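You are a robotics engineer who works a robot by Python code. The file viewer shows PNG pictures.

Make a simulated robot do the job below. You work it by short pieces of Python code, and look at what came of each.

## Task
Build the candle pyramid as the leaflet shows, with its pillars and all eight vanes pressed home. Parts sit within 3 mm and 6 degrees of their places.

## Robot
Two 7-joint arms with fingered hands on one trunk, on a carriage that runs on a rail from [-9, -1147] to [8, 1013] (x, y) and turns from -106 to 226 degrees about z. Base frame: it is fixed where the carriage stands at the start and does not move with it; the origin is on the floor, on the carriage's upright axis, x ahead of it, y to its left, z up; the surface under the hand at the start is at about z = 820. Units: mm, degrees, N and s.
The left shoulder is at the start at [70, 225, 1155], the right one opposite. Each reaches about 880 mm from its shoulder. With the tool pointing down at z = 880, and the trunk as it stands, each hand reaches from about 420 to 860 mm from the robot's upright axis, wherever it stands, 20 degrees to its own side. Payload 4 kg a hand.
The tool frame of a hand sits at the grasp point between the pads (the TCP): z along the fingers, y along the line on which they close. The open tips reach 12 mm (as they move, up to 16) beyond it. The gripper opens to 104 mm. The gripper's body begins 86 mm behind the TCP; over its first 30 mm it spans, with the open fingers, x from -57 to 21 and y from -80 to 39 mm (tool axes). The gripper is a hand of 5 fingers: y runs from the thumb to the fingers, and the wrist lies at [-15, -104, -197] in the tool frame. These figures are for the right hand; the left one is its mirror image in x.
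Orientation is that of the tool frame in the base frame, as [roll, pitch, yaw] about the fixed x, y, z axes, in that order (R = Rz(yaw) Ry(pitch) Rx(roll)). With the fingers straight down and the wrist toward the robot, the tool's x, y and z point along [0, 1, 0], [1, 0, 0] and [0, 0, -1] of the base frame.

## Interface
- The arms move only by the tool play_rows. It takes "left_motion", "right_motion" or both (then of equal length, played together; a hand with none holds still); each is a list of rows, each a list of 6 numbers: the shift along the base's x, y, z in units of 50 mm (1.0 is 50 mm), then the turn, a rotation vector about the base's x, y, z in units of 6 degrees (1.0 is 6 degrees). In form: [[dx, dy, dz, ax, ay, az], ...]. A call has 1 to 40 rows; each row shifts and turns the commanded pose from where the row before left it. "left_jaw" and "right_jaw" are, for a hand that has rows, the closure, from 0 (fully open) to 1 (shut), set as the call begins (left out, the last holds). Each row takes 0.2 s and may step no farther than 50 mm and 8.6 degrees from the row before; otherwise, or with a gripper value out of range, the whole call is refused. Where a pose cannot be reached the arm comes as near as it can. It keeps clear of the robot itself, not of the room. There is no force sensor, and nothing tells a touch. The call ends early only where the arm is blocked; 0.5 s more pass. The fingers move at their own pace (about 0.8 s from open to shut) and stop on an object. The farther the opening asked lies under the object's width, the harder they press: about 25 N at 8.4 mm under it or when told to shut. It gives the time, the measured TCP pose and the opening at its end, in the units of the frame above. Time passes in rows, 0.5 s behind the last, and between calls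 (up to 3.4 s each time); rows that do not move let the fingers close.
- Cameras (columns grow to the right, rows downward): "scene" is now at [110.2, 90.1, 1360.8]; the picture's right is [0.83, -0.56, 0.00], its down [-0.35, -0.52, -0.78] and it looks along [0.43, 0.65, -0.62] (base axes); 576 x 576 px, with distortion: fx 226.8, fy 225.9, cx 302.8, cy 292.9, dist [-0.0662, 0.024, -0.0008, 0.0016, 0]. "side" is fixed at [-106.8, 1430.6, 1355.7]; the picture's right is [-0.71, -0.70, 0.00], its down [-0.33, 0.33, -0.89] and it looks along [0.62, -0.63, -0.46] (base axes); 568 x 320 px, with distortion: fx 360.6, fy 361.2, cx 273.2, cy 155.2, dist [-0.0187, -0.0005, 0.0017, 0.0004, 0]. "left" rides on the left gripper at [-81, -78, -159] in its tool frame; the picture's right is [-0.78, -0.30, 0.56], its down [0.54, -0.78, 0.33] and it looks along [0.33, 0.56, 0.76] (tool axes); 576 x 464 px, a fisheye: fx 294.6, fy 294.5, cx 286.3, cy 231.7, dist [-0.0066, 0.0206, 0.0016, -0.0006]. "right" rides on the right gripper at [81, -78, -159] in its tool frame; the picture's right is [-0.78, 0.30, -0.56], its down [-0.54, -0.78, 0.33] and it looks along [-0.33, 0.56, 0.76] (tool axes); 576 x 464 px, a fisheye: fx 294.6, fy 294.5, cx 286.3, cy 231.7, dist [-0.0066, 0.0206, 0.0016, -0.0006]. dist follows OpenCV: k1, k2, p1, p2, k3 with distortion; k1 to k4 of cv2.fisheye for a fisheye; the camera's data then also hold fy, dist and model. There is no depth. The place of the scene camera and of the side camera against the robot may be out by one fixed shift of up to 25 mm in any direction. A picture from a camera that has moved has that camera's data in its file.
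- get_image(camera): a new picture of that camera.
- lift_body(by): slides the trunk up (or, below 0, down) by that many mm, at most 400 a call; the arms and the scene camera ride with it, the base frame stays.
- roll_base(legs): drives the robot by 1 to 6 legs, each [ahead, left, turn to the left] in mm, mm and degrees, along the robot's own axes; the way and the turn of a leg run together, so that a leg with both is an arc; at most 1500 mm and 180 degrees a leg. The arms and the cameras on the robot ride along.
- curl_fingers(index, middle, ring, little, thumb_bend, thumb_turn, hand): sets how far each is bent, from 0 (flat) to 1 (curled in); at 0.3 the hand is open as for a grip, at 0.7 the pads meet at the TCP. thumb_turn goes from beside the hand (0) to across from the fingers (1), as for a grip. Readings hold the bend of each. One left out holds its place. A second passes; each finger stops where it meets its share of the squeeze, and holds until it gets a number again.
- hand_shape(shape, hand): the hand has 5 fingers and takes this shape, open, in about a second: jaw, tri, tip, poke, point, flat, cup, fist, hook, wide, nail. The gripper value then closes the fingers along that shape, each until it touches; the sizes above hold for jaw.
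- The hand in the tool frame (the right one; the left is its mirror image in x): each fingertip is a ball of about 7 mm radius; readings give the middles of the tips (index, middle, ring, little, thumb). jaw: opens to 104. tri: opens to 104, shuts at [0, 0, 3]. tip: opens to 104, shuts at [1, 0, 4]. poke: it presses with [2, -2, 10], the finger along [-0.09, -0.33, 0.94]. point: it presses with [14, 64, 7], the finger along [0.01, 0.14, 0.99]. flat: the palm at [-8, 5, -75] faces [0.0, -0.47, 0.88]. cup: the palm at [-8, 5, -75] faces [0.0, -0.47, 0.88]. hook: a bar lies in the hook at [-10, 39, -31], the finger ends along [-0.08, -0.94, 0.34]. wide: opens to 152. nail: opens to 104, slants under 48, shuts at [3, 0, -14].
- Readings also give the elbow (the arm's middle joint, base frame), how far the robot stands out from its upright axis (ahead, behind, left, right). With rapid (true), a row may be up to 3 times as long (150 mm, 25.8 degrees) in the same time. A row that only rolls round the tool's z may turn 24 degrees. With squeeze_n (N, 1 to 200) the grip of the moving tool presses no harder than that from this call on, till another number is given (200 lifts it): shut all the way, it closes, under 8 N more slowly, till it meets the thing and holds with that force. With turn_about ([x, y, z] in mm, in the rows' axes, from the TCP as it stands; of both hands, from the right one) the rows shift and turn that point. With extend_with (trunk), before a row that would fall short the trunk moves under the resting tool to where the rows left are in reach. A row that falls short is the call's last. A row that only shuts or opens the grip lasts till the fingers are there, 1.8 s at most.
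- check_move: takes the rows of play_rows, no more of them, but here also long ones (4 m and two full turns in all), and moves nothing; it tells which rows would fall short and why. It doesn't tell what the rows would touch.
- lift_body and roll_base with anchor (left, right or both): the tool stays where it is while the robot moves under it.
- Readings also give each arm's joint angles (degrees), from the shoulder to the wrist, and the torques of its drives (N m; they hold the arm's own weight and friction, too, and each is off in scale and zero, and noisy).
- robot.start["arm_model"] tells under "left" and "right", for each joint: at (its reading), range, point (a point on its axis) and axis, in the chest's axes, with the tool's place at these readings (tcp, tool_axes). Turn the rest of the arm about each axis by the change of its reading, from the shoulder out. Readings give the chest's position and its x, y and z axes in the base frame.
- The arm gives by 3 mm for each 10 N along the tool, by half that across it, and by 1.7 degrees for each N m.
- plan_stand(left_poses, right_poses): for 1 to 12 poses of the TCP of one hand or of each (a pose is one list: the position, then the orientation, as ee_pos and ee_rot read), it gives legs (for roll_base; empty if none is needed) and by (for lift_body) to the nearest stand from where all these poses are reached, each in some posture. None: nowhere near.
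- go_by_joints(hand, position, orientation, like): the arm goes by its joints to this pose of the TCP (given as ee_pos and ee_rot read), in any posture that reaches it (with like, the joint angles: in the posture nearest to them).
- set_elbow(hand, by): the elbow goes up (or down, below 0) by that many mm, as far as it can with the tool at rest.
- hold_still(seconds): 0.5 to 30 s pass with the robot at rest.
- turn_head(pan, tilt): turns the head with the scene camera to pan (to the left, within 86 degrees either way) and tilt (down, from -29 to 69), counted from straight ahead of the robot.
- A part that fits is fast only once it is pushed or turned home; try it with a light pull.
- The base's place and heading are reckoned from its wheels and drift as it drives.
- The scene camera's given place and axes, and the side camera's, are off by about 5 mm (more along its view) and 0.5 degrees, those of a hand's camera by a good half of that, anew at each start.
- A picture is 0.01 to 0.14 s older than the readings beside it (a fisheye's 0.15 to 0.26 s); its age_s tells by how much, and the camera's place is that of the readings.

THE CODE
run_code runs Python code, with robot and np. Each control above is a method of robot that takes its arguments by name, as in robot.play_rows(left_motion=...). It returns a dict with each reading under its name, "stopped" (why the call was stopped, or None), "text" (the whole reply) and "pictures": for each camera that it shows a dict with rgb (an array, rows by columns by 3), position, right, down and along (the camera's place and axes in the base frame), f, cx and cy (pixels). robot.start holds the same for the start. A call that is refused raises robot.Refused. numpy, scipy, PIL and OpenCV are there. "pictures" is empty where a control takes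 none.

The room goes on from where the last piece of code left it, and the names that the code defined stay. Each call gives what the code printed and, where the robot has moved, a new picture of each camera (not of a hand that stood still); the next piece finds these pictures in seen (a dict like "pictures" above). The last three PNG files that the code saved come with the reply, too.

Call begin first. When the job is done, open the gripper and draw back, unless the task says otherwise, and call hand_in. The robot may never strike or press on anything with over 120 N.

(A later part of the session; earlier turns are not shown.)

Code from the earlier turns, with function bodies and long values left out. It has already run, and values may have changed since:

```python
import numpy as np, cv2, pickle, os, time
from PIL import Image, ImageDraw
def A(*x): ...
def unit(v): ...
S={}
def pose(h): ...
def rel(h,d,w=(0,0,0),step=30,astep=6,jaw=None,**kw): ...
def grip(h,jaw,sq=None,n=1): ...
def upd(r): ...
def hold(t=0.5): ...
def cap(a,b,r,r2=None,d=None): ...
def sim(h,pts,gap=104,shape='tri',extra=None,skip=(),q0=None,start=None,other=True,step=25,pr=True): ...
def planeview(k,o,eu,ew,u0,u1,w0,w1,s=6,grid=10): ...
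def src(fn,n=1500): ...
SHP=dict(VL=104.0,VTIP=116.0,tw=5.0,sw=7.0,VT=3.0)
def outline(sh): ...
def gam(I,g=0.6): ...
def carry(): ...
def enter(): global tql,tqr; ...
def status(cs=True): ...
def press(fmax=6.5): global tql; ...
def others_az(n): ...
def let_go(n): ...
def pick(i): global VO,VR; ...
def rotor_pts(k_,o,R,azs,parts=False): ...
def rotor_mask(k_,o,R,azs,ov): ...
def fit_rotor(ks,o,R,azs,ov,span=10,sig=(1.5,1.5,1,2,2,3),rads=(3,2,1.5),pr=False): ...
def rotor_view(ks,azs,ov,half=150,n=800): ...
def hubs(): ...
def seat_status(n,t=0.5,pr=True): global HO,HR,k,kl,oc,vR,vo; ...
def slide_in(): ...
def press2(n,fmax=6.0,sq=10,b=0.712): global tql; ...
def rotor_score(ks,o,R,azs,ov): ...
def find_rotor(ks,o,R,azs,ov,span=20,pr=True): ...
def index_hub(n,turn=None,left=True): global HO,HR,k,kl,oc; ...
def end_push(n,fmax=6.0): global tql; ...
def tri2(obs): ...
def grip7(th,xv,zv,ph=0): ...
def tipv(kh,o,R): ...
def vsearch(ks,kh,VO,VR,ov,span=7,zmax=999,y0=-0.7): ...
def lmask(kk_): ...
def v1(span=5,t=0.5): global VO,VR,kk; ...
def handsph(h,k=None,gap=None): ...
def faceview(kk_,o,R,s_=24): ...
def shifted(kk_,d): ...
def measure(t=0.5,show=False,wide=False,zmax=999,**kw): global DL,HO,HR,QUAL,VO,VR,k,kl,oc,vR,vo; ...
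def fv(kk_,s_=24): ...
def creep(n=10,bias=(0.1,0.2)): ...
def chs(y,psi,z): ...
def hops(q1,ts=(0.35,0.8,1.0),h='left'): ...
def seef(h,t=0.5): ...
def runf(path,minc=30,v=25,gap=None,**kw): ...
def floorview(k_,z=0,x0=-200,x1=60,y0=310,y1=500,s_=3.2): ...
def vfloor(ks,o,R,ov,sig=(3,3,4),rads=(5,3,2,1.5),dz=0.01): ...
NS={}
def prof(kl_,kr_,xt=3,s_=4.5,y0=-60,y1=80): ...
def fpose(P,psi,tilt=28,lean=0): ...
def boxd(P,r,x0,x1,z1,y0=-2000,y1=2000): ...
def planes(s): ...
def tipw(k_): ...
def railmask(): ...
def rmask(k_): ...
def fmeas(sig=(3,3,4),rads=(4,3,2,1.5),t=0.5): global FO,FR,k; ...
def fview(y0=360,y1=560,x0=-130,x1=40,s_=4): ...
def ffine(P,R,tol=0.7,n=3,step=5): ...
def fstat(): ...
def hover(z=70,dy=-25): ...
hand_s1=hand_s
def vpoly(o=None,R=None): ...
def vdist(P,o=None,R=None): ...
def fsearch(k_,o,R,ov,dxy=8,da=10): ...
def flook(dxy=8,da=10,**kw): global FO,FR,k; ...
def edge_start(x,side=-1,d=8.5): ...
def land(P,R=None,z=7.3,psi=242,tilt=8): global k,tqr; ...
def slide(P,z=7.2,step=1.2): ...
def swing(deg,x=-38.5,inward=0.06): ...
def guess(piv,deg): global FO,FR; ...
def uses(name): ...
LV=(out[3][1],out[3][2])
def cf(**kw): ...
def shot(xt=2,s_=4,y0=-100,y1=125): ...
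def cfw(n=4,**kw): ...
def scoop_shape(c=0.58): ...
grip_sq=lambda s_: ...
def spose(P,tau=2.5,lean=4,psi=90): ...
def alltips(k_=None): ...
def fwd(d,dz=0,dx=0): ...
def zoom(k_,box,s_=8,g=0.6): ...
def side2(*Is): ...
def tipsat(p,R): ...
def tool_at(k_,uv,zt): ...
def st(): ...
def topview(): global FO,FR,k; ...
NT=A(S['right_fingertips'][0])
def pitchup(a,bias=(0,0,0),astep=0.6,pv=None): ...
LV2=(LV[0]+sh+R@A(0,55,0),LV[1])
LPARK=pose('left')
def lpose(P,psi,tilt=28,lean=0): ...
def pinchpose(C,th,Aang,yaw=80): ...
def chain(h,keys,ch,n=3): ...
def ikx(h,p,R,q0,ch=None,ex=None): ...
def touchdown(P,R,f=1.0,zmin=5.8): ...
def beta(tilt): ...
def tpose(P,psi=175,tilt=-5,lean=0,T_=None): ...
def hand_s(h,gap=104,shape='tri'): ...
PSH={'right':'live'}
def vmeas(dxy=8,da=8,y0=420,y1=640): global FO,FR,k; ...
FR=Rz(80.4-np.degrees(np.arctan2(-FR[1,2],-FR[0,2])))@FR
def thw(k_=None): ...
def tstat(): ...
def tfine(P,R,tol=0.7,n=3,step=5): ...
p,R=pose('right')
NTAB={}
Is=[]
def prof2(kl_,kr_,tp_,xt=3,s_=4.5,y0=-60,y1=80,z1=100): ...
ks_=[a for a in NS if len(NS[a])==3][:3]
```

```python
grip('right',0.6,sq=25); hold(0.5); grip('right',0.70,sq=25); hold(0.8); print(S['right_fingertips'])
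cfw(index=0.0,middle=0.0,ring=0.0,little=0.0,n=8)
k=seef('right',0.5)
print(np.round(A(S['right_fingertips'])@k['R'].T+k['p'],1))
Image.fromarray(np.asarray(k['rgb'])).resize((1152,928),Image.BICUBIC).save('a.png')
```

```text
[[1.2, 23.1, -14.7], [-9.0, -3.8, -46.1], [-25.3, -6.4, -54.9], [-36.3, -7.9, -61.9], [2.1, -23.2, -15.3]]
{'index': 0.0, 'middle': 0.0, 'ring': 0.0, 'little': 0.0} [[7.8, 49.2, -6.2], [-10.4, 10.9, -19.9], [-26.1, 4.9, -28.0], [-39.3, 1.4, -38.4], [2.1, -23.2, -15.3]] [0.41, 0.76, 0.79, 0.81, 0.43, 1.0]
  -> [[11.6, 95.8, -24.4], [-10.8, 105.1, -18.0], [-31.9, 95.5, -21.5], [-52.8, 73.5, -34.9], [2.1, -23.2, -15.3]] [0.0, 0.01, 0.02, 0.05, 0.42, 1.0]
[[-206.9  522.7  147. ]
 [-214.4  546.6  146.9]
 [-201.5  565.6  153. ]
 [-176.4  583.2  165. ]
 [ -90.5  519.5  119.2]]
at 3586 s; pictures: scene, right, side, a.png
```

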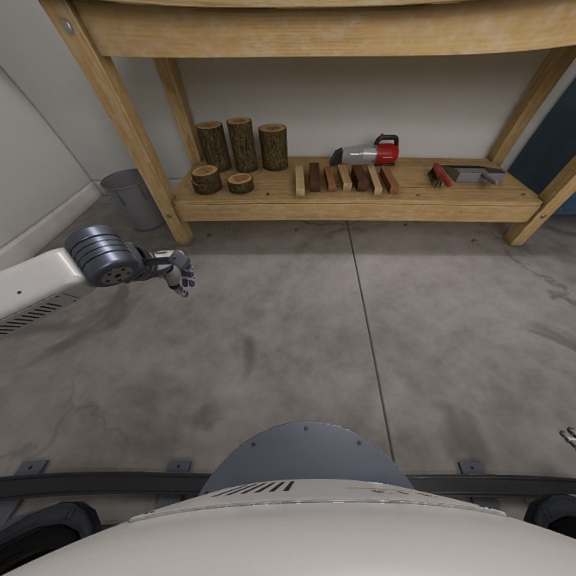

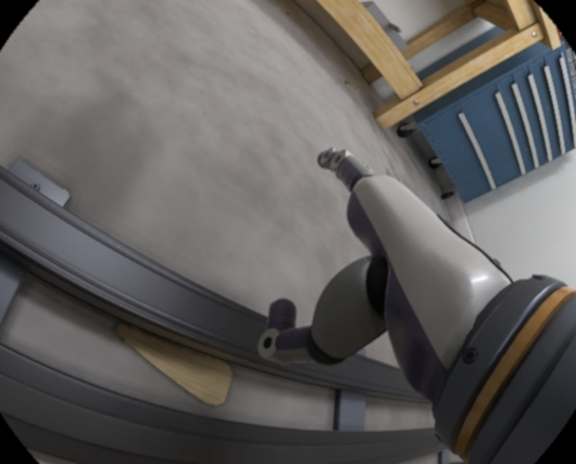

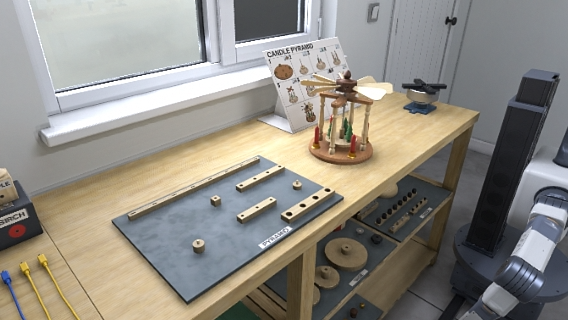

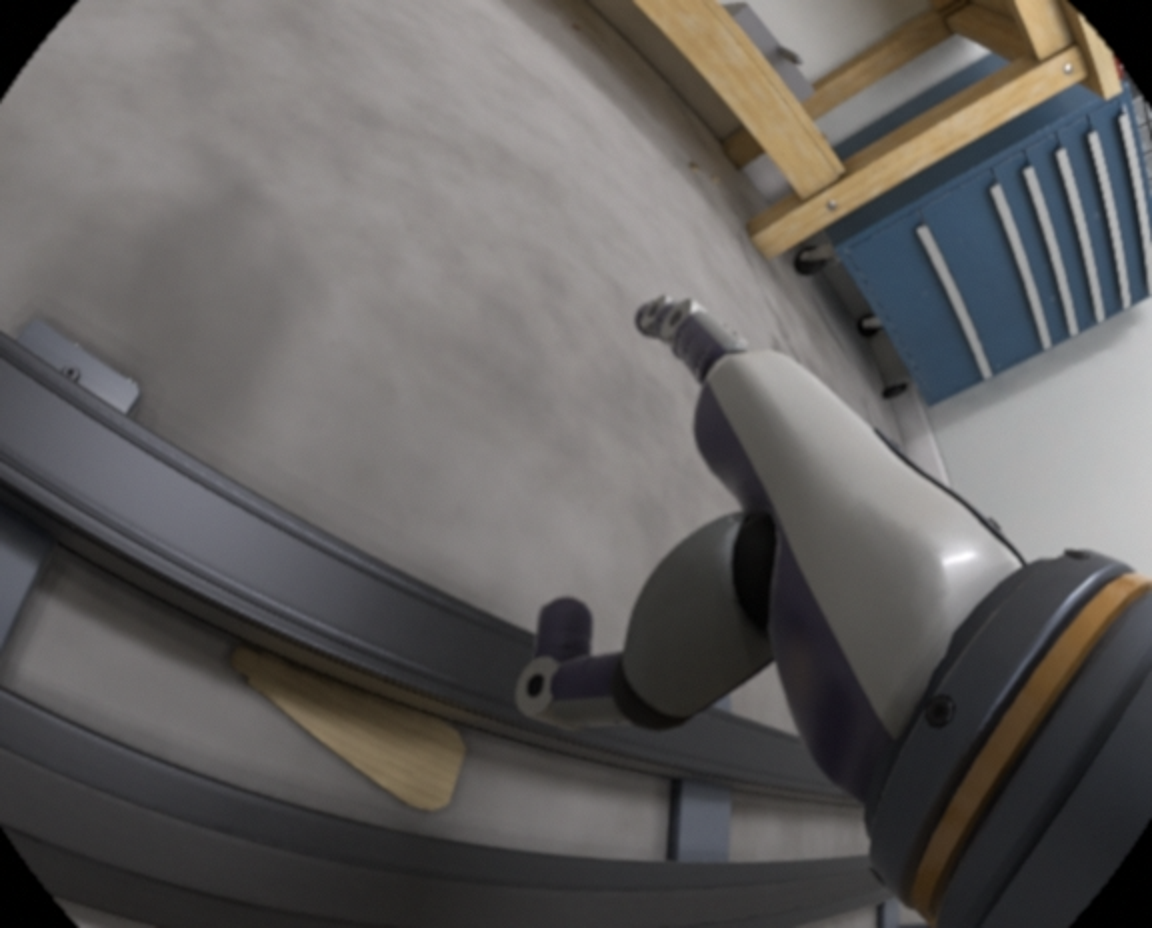

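```python
hand_s3=hand_s
def hand_s(h,gap=104,shape='tri'):
    if PSH.get(h)!='flat': return hand_s3(h,gap,shape)
    o=hand_s1(h,gap,shape); ch=lambda L:np.vstack([cap(a[:3],b[:3],a[3],b[3]) for a,b in zip(L[:-1],L[1:])])
    T=A(S[h+'_fingertips']); F=[]
    for i,M in enumerate([A(6,31,-86),A(-10,31,-86),A(-26,28,-86),A(-40,22,-88)]):
        T_=T[i]; d=T_-M; nn=unit(A(0,d[2],-d[1])); L0=(90,100,94,76)[i]; bow=min(17,0.62*np.sqrt(max(L0**2-d@d,0)))
        F.append(ch([(*T_,7),(*(M+d*0.83+nn*bow*0.6),7.5),(*(M+d*0.52+nn*bow),8.5),(*M,10)]))
    o['fing']=np.vstack(F[:2]); o['ring']=np.vstack(F[2:]); t=T[4]
    if t[2]<-10 and t[1]>-40: o['thumb']=ch([(*t,7.5),(t[0],t[1]-24.5,t[2]-6.5,8.5),(t[0],t[1]*0.5-34,-53,11),(5,-35,-95,18)])
    else:
        sl=np.radians(np.interp(t[1],(-78,-60,-46,-10),(-29,7,21,45))); ip=t-25*A(0,np.sin(sl),np.cos(sl))
        o['thumb']=ch([(*t,7.5),(*ip,8.5),(t[0]*0.3+2,np.interp(t[1],(-78,-46,-10),(-51,-49,-35)),-55,11),(5,-35,-95,18)])
    return o
PSH={'right':'flat'}
TT=A(S['right_fingertips'][4])
for psi in (145,172,190,200,210):
    for tl in (0,):
        print('psi',psi,'tilt',tl)
        sim('right',[tpose(A(-57,460,75),psi,tl,0),tpose(A(-61,460,8.5),psi,tl,0)],gap=100)
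print(np.round(tpose(A(0,0,0),180,5,0)[1],2))
```

```text
psi 145 tilt 0
[-75. 475.  60.] q [   5.   82. -112.   89.  123.   55.    6.] mg 34  elb [-76. 441. 563.] | thumb-rail 32; ring-rail 37; fing-rail 44
[-79. 475.  -7.] q [   4.   70. -112.   74.  125.   53.   10.] mg 35  elb [-79. 421. 497.] | ring-rail -8; fing-rail -0; thumb-floor 1
psi 172 tilt 0
[-80. 465.  60.] q [   5.   82. -114.   81.   99.   56.    4.] mg 33  elb [-76. 440. 560.] | thumb-rail 32; thumb-strip 48; ring-rail 54
[-84. 465.  -7.] q [   3.   69. -114.   66.  101.   55.    9.] mg 33  elb [-77. 418. 492.] | thumb-floor 1; thumb-strip 5; fing-floor 6
psi 190 tilt 0
[-80. 458.  60.] q [   6.   81. -115.   77.   83.   56.    3.] mg 32  elb [-77. 440. 558.] | thumb-rail 32; thumb-strip 48; fing-rail 60
[-84. 458.  -7.] q [   4.   69. -115.   61.   86.   57.    8.] mg 32  elb [-78. 417. 488.] | thumb-floor 1; thumb-strip 5; fing-floor 6
psi 200 tilt 0
[-80. 454.  60.] q [   7.   81. -115.   74.   74.   56.    2.] mg 32  elb [-78. 439. 557.] | thumb-rail 32; thumb-strip 48; fing-rail 54
[-84. 454.  -7.] q [   4.   68. -116.   58.   77.   58.    7.] mg 31  elb [-80. 415. 485.] | thumb-floor 1; fing-floor 6; thumb-strip 6
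psi 210 tilt 0
[-78. 450.  60.] q [   9.   81. -116.   72.   65.   56.    1.] mg 31  elb [-80. 439. 557.] | thumb-rail 32; fing-rail 47; thumb-strip 48
[-82. 450.  -7.] q [   5.   68. -116.   55.   69.   59.    6.] mg 31  elb [-82. 414. 483.] | thumb-floor 1; fing-floor 6; thumb-strip 8
[[-0.   -1.    0.09]
 [-1.    0.   -0.  ]
 [ 0.   -0.09 -1.  ]]
at 3586 s; pictures: none, as the robot has not moved
```

```python
RT=tpose(A(0,0,0),195,0,0)[1]
def tp_(P,R=None):
    R=RT if R is None else R; return A(P)-R@A(S['right_fingertips'][4]),R
runf([tp_(A(-58,459,75)),tp_(A(-58,459,18))],minc=3,pr=False)
grip_sq(12) if False else None
k=tfine(A(-58,459,13),RT,n=2)
vmeas(y0=420,y1=600).save('b.png')
tqr=list(S['right_joint torques'])
for i in range(8):
    rel('right',(0,0,-1.5 if i<2 else -0.7),step=1); t_,F_=tstat()
    if F_[2]<-2.5: break
k=seef('right',0.5); zoom(k,(200,270,360,400),7).save('a.png')
src('grip_sq')
```

```text
Traceback (most recent call last):
  File "code491", line 4, in <module>
    runf([tp_(A(-58,459,75)),tp_(A(-58,459,18))],minc=3,pr=False)
    ~~~~^^^^^^^^^^^^^^^^^^^^^^^^^^^^^^^^^^^^^^^^^^^^^^^^^^^^^^^^^
  File "code383", line 1, in runf
    def runf(path,minc=30,v=25,gap=None,**kw): return run('right',path,minc=minc,v=v,gap=gap,**kw)
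                                                      ~~~^^^^^^^^^^^^^^^^^^^^^^^^^^^^^^^^^^^^^^^^^
  File "code282", line 6, in run
    if w<minc: raise RuntimeError('clearance %.1f'%w)
               ^^^^^^^^^^^^^^^^^^^^^^^^^^^^^^^^^^^^^^
RuntimeError: clearance 2.8
at 3586 s; pictures: scene, side
```

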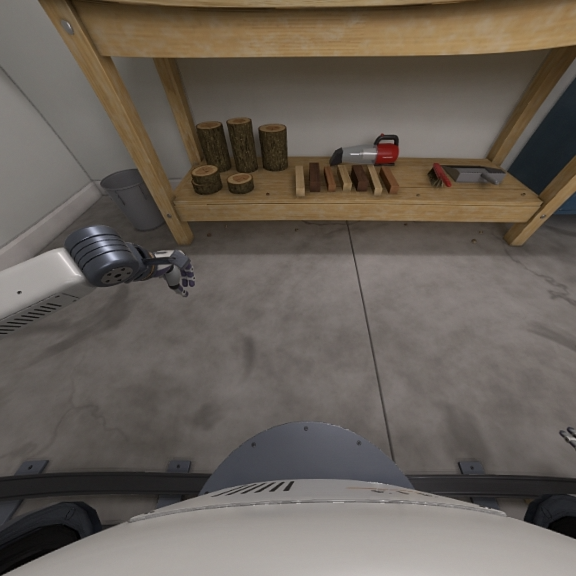

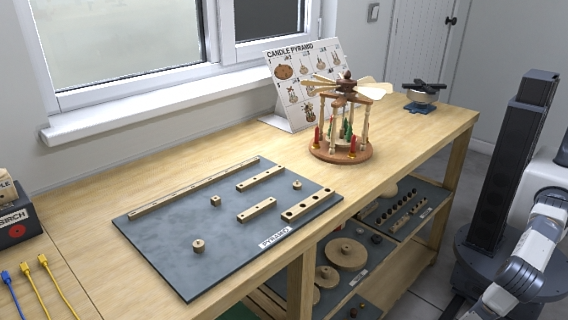

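```python
runf([tp_(A(-61,457,75)),tp_(A(-61,457,18))],minc=3,pr=False)
k=tfine(A(-59,457,13),RT,n=2)
vmeas(y0=420,y1=600).save('b.png')
tqr=list(S['right_joint torques'])
for i in range(8):
    rel('right',(0,0,-1.5 if i<2 else -0.7),step=1); t_,F_=tstat()
    if F_[2]<-2.5: break
k=seef('right',0.5); zoom(k,(200,270,360,400),7).save('a.png')
```

```text
tfine 1 [-59.3 457.3  13.2] err [ 0.3 -0.3 -0.2]
search 7740.0 7872 1.0 1.5 1.5
fit [-1.38 -0.8  -0.5   0.  ] sd [0.36 0.25 0.42 0.01] n 34 med 0.23
vane end [-55.7 569.2   1.7] tip [-72.5 457.3   1.7] dir 81.5 minx -79.6
thumb [-58.3 457.   10.6] F [0.2 0.  0.3] [2.1, -23.2, -15.3]
thumb [-58.4 456.9   9.4] F [ 0.1 -0.3 -0.5] [2.1, -23.2, -15.3]
thumb [-58.4 456.9   9.4] F [ 0.1 -0.3 -0.5] [2.1, -23.2, -15.3]
thumb [-58.4 457.7   8.4] F [ 0.1 -0.2 -0.2] [2.1, -23.2, -15.3]
thumb [-58.7 458.1   7.9] F [-1.2  1.  -2.3] [2.1, -23.2, -15.3]
thumb [-58.7 458.3   7.8] F [-0.7  0.7 -2.9] [2.1, -23.2, -15.3]
at 3597 s; pictures: scene, right, side, b.png, a.png
```

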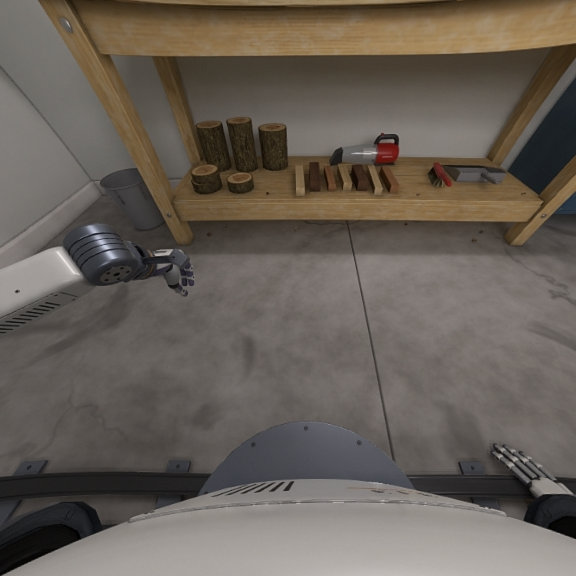

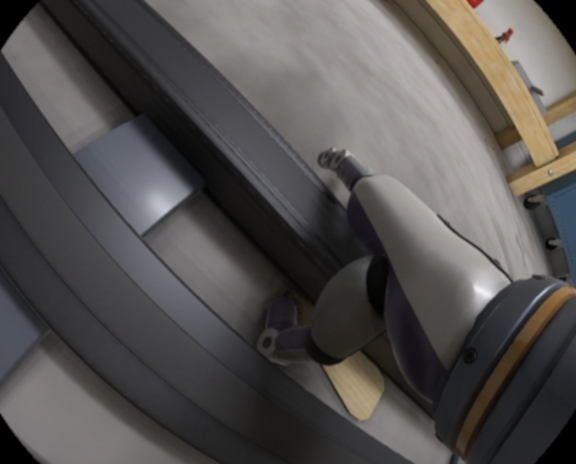

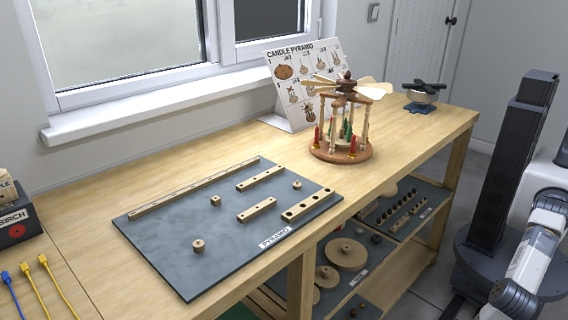

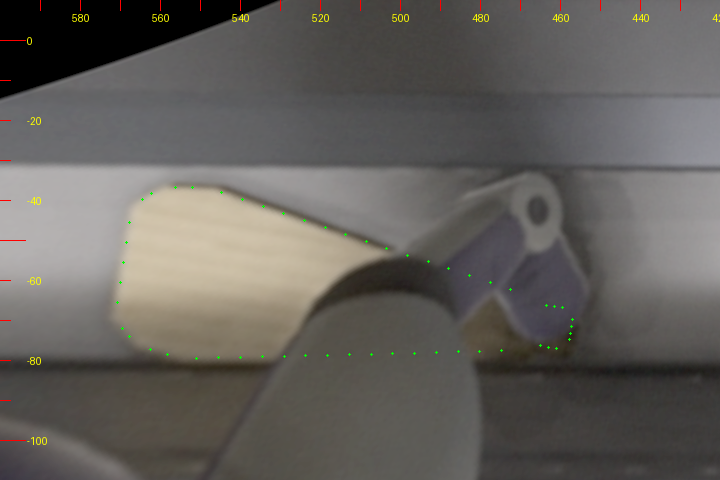

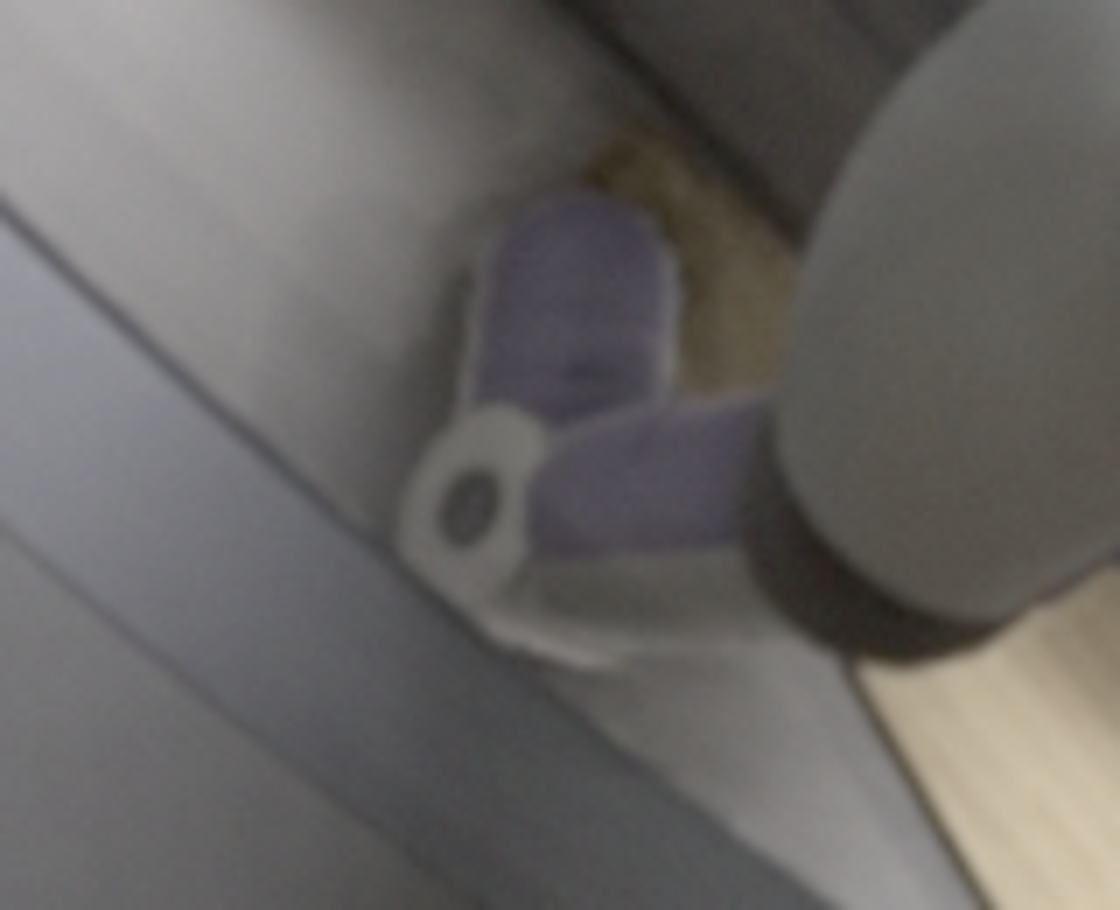

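```python
rel('right',(0,0,-0.8),step=1); tstat()
tq1=list(S['right_joint torques'])
for i in range(9):
    rel('right',(-1.2,0.25,0),step=1.5); t_,F_=tstat()
    if F_[0]<-6.5 or t_[0]<-66: break
k=seef('right',0.5); side2(fview(y0=430,y1=590,x0=-100,x1=-20,s_=5),zoom(k,(240,270,400,430),5)).save('a.png')
```

```text
thumb [-58.9 457.8   7.7] F [-1.2  1.  -4.5] [2.5, -22.7, -15.5]
thumb [-58.8 458.7   8.5] F [-1.4 -0.  -3.7] [1.8, -24.3, -16.3]
thumb [-58.3 458.1   8.3] F [-1.9  0.5 -2.8] [2.6, -24.8, -15.6]
thumb [-59.8 458.1   8. ] F [-1.9  0.3 -3.3] [2.6, -24.8, -15.6]
thumb [-60.3 458.8   7.6] F [-1.9  0.3 -3.2] [2.6, -24.8, -15.6]
thumb [-61.5 458.8   8.1] F [-2.6  0.6 -3.4] [2.6, -24.8, -15.6]
thumb [-62.3 459.9   7.8] F [-3.9  0.8 -4. ] [1.4, -25.4, -15.2]
thumb [-62.  459.8   7.7] F [-4.8  0.8 -4. ] [2.1, -26.6, -14.9]
thumb [-62.5 459.5   8.1] F [-5.2  0.6 -3.8] [2.1, -26.6, -14.9]
thumb [-63.  459.1   7.7] F [-6.5  2.2 -6. ] [2.9, -26.7, -14.9]
at 3607 s; pictures: scene, right, side, a.png
```

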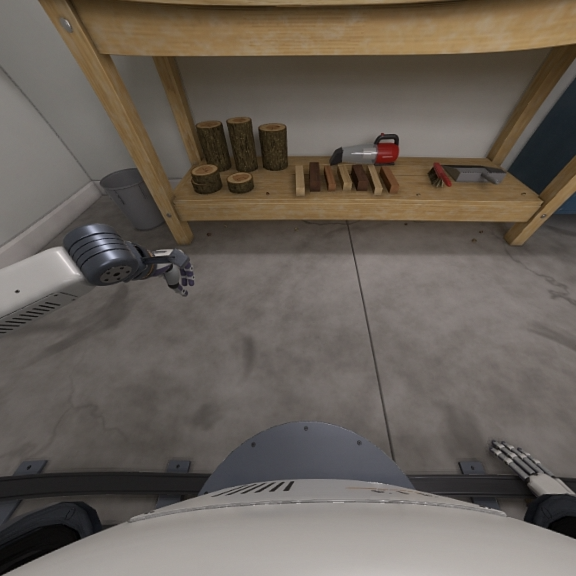

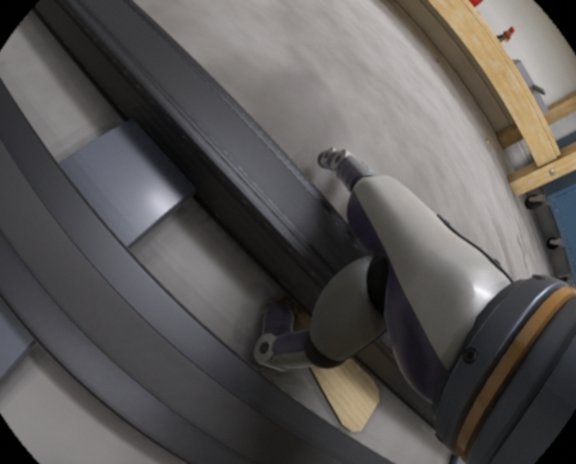

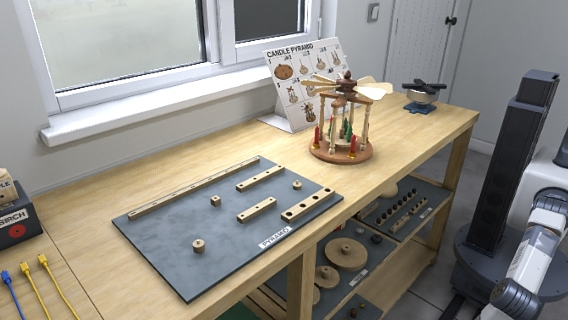

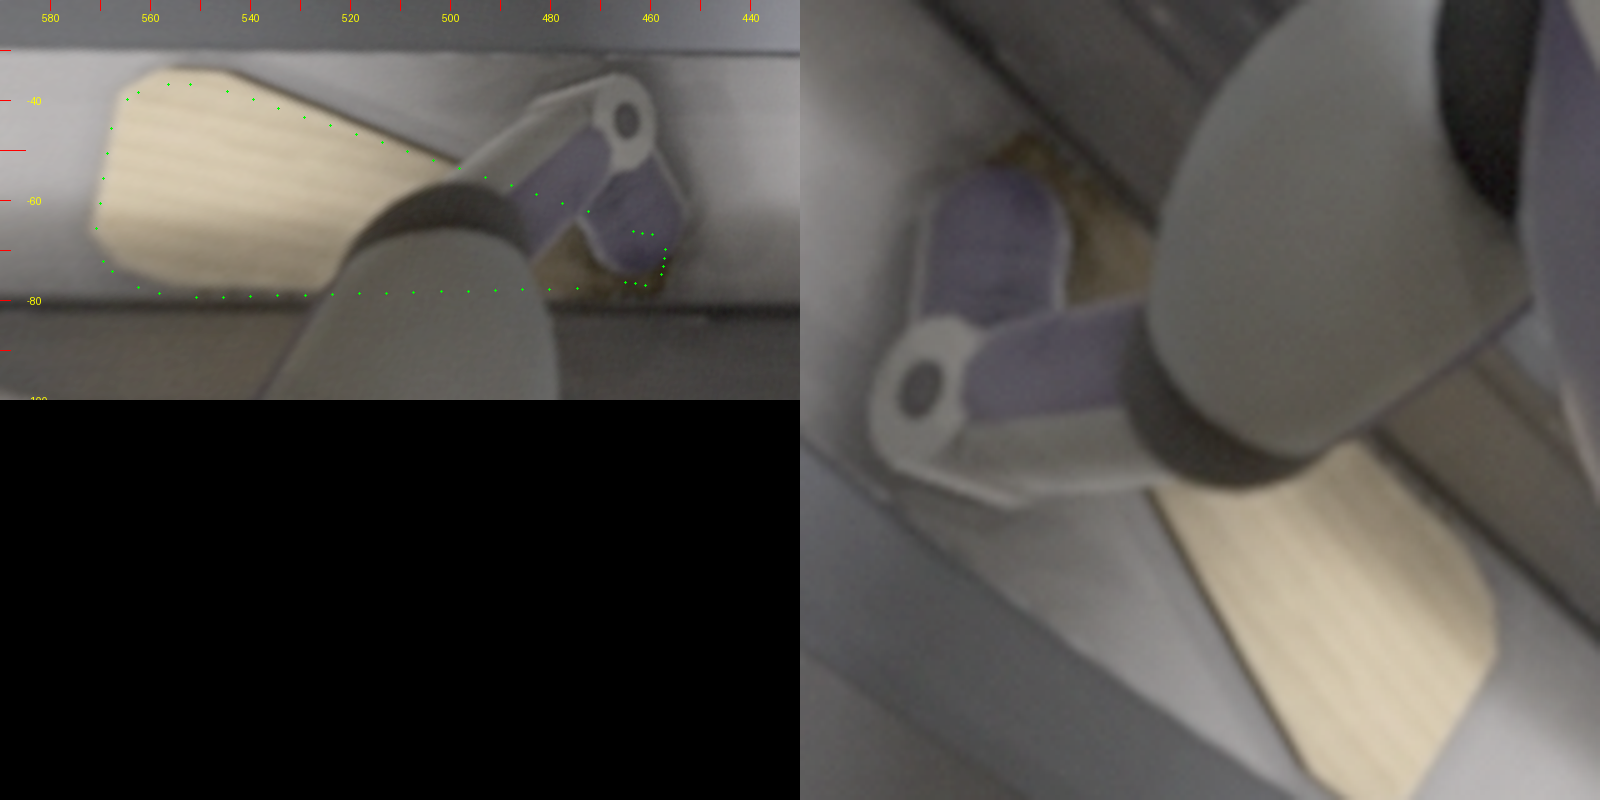

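```python
def look2(box=(240,270,400,430)):
    global k
    k=seef('right',0); return side2(fview(y0=430,y1=590,x0=-100,x1=-20,s_=5),zoom(k,box,3))
def stack(Is):
    W_=Image.new('RGB',(max(I.width for I in Is),sum(I.height for I in Is))); y=0
    for I in Is: W_.paste(I,(0,y)); y+=I.height
    return W_
Is=[]
for i in range(6):
    rel('right',(-1.3,0.2,0),step=1.5); t_,F_=tstat()
    if i%2: Is.append(look2())
    if F_[0]<-12 or t_[0]<-67: break
Is.append(look2()); stack(Is[-3:]).save('a.png')
```

```text
thumb [-62.9 459.4   8.3] F [-7.2  1.4 -6.8] [2.5, -27.9, -15.2]
thumb [-62.8 460.2   9.2] F [-8.3  2.2 -7. ] [2.6, -29.1, -15.7]
thumb [-62.6 459.2   9. ] F [-8.9  2.4 -7.2] [3.8, -29.2, -15.6]
thumb [-63.  459.3   8.8] F [-9.6  2.9 -9.2] [3.8, -29.2, -15.6]
thumb [-62.  459.3   7.6] F [-10.4   3.1  -9.5] [4.1, -30.0, -14.1]
thumb [-61.1 459.1   7.4] F [-11.3   3.4  -9.9] [4.1, -31.8, -13.8]
at 3613 s; pictures: scene, right, side, a.png
```

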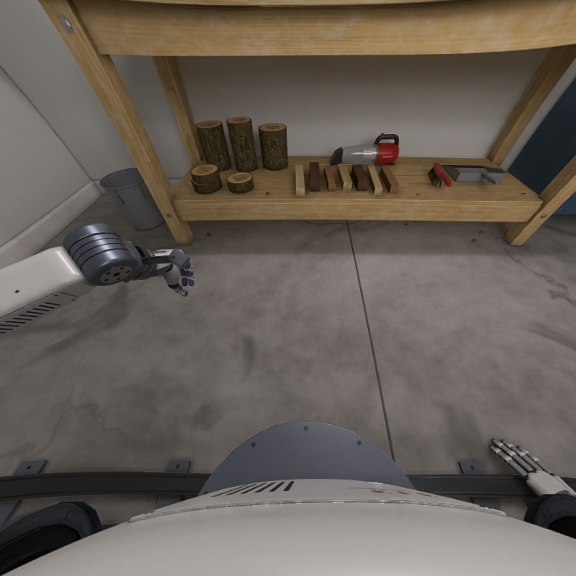

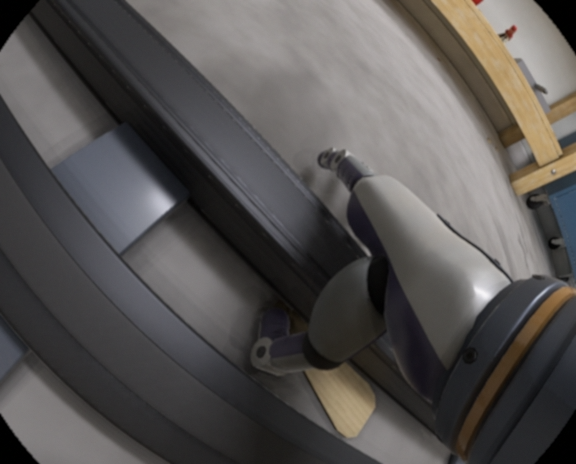

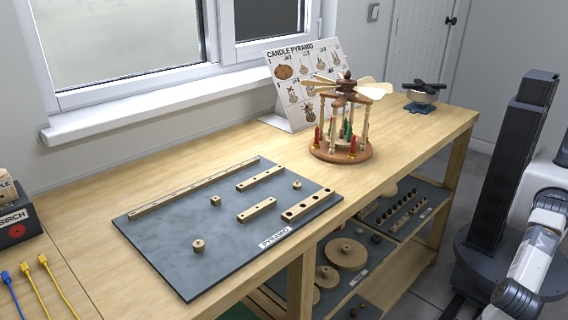

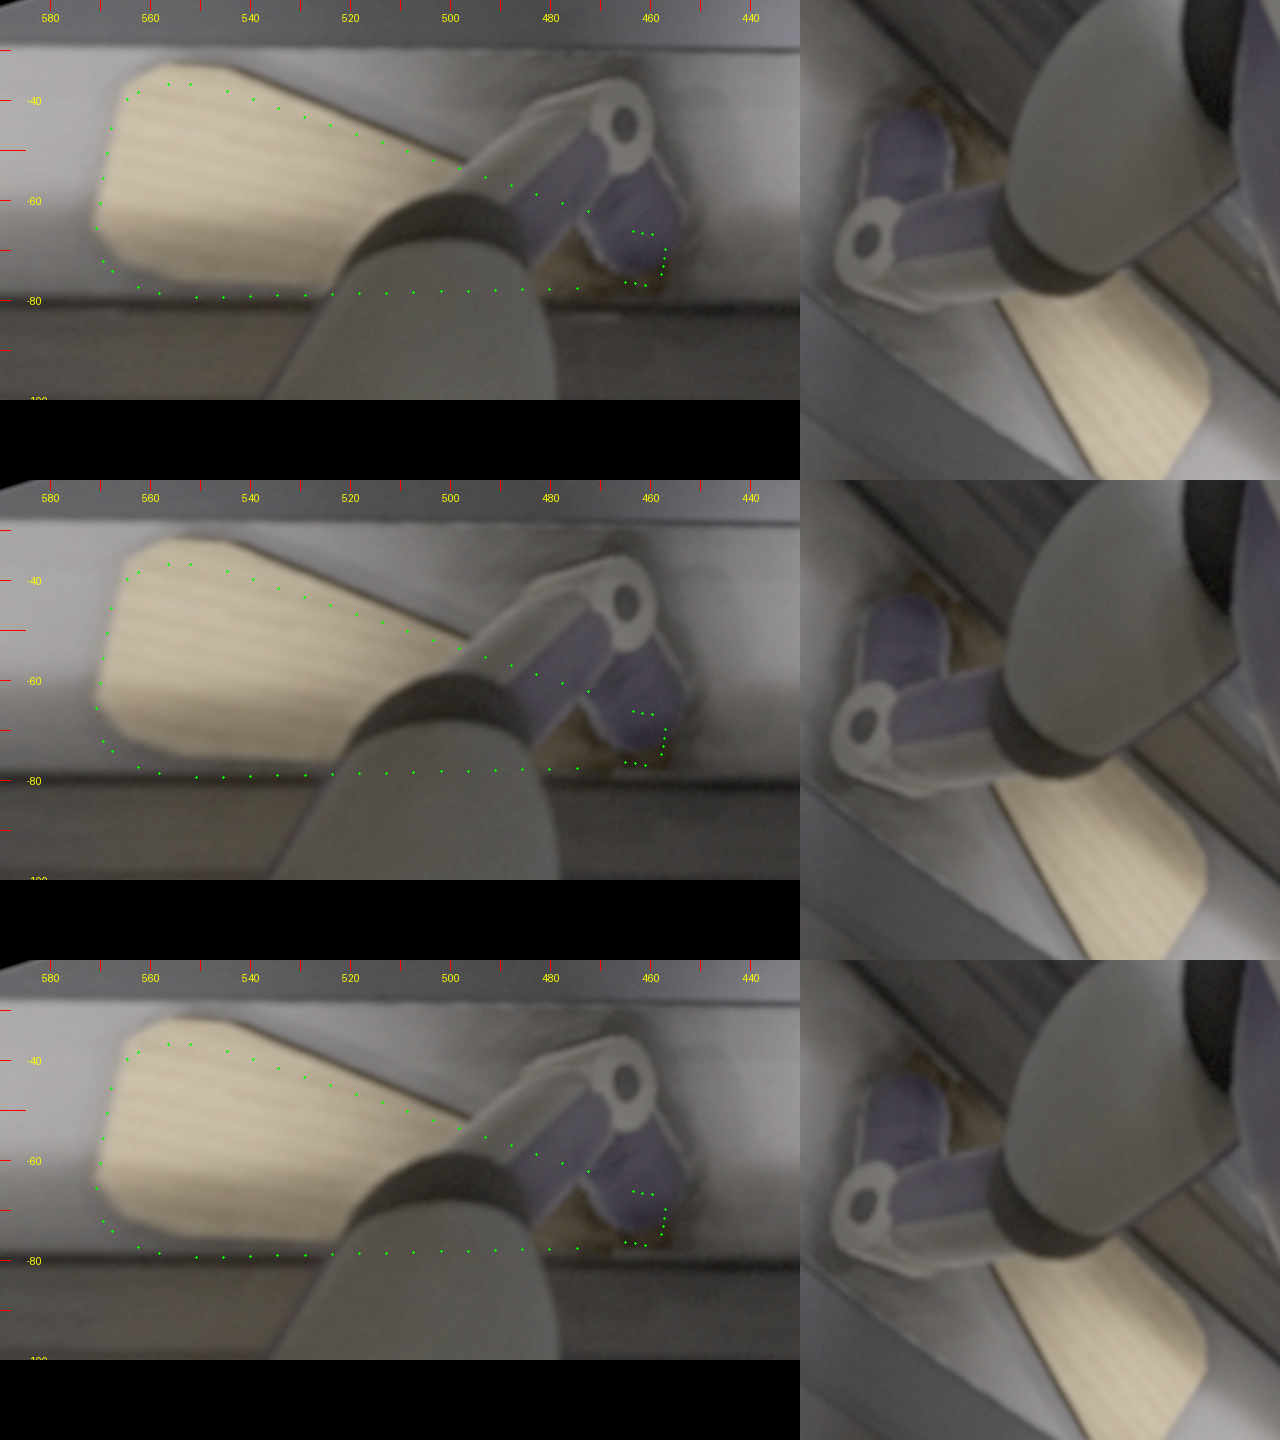

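```python
Is=[]
for i in range(9):
    dx=0.7 if F_[0]<-7.5 else (-0.6 if F_[0]>-4.5 else 0)
    rel('right',(dx,0,1.0),step=1.5); t_,F_=tstat(); Is.append(look2())
    if t_[2]>11: break
stack([Is[len(Is)//2],Is[-2],Is[-1]]).save('a.png')
```

```text
thumb [-61.3 459.5   8.5] F [-9.6  2.8 -7.7] [4.1, -31.8, -13.8]
thumb [-62.3 459.5   8.7] F [-9.3  2.3 -5.3] [4.1, -31.8, -13.8]
thumb [-62.3 459.6   9. ] F [-8.1  2.3 -3.3] [4.1, -31.8, -13.8]
thumb [-64.1 459.4   8.4] F [-7.4  3.  -2.6] [3.8, -29.5, -13.5]
thumb [-65.4 459.8   8.4] F [-6.5  1.9 -0.8] [3.8, -29.5, -13.5]
thumb [-63.8 458.8   9.4] F [-6.5  1.6  0.5] [3.8, -29.5, -13.5]
thumb [-64.3 458.6  10.8] F [-6.6  1.6  0.9] [3.8, -29.5, -13.5]
thumb [-64.4 459.9  11.6] F [-6.6  2.7  0.4] [3.8, -29.5, -13.5]
at 3620 s; pictures: scene, right, side, a.png
```

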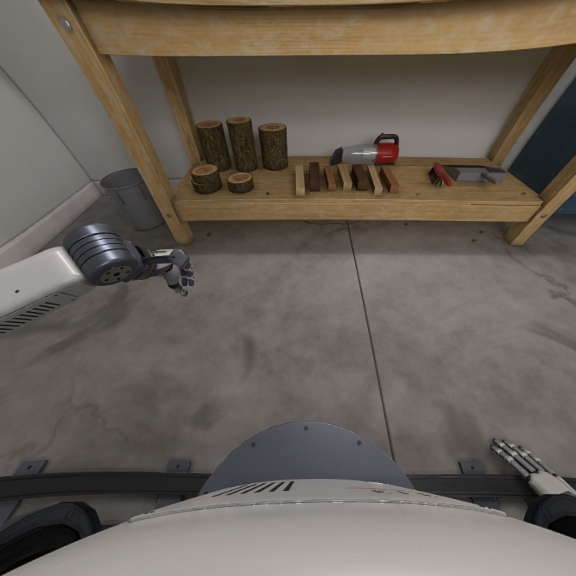

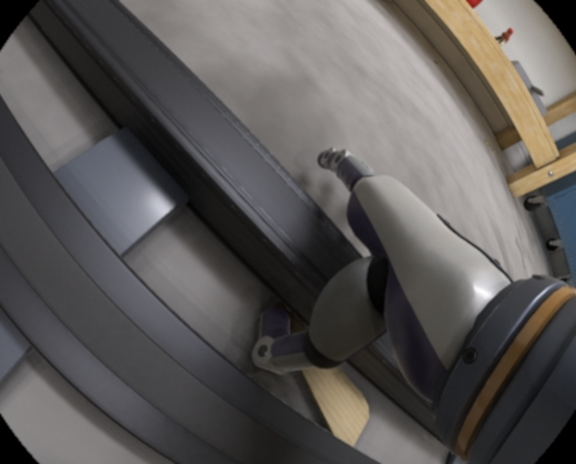

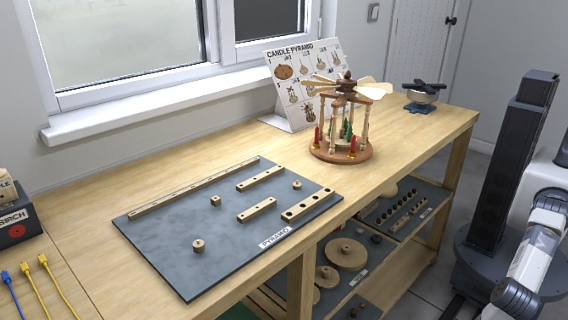

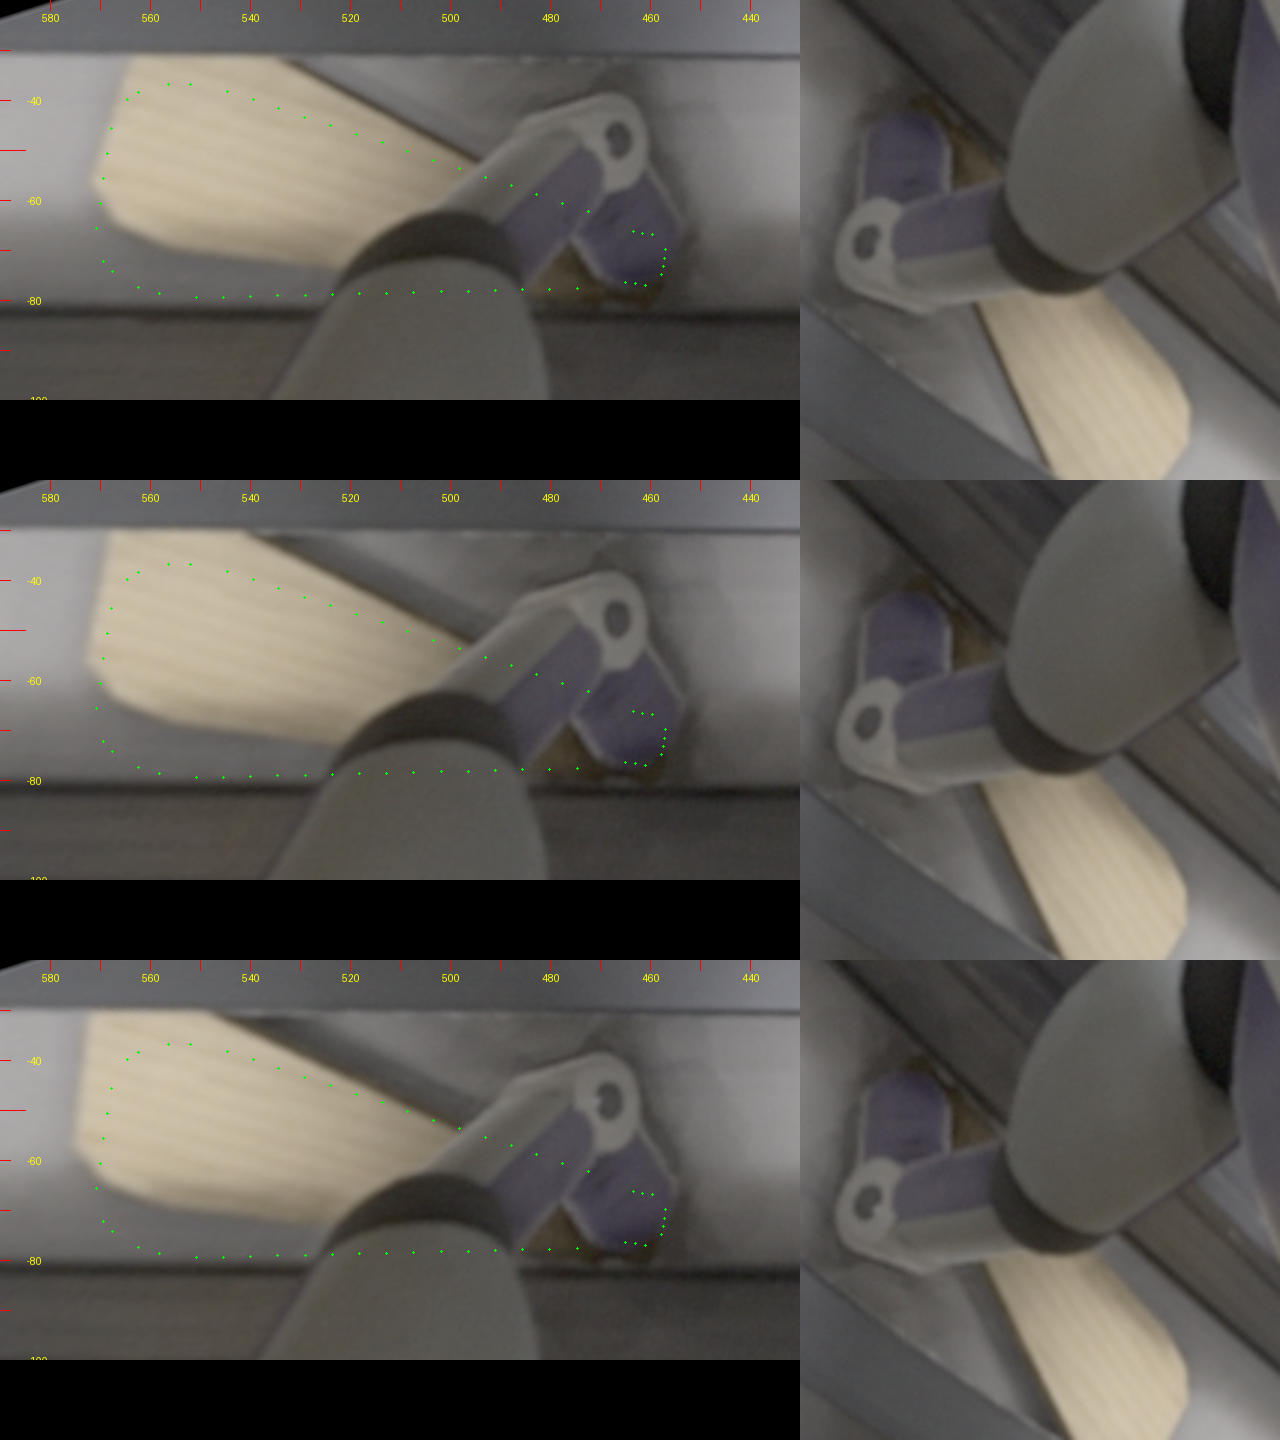

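```python
for n in ['vfloor','fit_vane','outline','vpts','vsel']:
    src(n)
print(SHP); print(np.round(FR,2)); print(np.round(outline(SHP)[0][:,[0,2]],1).tolist())
```

```text
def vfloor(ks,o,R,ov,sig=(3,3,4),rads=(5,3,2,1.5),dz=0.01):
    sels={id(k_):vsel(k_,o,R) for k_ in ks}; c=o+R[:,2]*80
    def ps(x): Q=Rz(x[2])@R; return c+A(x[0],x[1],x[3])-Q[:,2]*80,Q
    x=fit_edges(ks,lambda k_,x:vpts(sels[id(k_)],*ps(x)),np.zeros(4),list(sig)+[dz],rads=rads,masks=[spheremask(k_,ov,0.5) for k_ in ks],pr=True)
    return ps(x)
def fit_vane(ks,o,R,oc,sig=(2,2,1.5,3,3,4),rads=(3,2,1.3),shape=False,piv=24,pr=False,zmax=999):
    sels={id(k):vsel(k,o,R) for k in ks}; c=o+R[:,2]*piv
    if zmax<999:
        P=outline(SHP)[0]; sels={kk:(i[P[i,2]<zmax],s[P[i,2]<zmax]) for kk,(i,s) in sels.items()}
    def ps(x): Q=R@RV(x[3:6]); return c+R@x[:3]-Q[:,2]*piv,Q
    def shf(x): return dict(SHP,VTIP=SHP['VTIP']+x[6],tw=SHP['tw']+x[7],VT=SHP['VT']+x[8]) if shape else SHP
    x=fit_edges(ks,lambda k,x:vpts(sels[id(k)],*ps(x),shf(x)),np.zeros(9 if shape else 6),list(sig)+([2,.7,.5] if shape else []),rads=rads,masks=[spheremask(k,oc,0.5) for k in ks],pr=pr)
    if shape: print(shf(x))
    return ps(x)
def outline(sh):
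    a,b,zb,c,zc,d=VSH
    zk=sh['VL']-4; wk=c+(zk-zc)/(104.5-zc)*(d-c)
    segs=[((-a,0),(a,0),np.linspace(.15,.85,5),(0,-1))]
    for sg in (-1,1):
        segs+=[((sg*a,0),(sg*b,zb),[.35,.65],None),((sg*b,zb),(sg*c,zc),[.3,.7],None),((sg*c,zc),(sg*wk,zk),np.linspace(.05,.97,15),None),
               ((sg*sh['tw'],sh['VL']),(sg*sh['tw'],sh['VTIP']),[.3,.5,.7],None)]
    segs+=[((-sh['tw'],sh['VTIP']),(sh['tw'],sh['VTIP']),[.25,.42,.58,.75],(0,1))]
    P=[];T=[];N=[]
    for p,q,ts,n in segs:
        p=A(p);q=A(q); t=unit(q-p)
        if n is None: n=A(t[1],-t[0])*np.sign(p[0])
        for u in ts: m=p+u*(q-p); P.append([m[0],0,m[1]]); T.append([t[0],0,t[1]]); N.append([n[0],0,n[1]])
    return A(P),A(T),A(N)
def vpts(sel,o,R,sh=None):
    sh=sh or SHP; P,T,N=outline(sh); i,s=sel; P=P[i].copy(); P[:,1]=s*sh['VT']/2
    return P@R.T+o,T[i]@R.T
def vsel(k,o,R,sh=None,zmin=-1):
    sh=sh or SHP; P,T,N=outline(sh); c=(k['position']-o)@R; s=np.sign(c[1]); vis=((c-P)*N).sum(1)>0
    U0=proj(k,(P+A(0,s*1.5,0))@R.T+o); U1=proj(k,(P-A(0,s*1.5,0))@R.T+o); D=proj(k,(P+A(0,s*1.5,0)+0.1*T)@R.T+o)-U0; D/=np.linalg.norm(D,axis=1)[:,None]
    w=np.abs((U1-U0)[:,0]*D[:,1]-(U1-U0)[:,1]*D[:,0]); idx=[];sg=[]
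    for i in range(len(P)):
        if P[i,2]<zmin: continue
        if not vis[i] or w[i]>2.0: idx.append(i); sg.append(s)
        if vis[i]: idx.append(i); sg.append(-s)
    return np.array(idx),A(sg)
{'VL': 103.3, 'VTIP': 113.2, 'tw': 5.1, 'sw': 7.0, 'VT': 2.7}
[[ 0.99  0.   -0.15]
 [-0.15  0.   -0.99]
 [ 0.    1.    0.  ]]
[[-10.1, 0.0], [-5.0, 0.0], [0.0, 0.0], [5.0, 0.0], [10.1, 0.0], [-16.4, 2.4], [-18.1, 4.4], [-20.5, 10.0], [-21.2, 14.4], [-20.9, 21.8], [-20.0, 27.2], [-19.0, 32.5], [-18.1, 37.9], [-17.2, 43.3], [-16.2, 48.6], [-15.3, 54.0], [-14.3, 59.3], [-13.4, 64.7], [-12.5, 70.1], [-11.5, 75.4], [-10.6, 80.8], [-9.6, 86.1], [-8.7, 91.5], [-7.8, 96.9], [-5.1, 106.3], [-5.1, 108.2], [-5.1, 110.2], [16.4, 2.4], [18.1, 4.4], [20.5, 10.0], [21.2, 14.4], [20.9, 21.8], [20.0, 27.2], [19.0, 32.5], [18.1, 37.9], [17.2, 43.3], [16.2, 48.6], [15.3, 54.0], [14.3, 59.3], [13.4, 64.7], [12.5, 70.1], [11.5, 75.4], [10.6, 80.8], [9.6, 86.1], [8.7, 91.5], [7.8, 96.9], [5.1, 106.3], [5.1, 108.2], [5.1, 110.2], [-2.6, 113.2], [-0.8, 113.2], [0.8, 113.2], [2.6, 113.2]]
at 3620 s; pictures: none, as the robot has not moved
```

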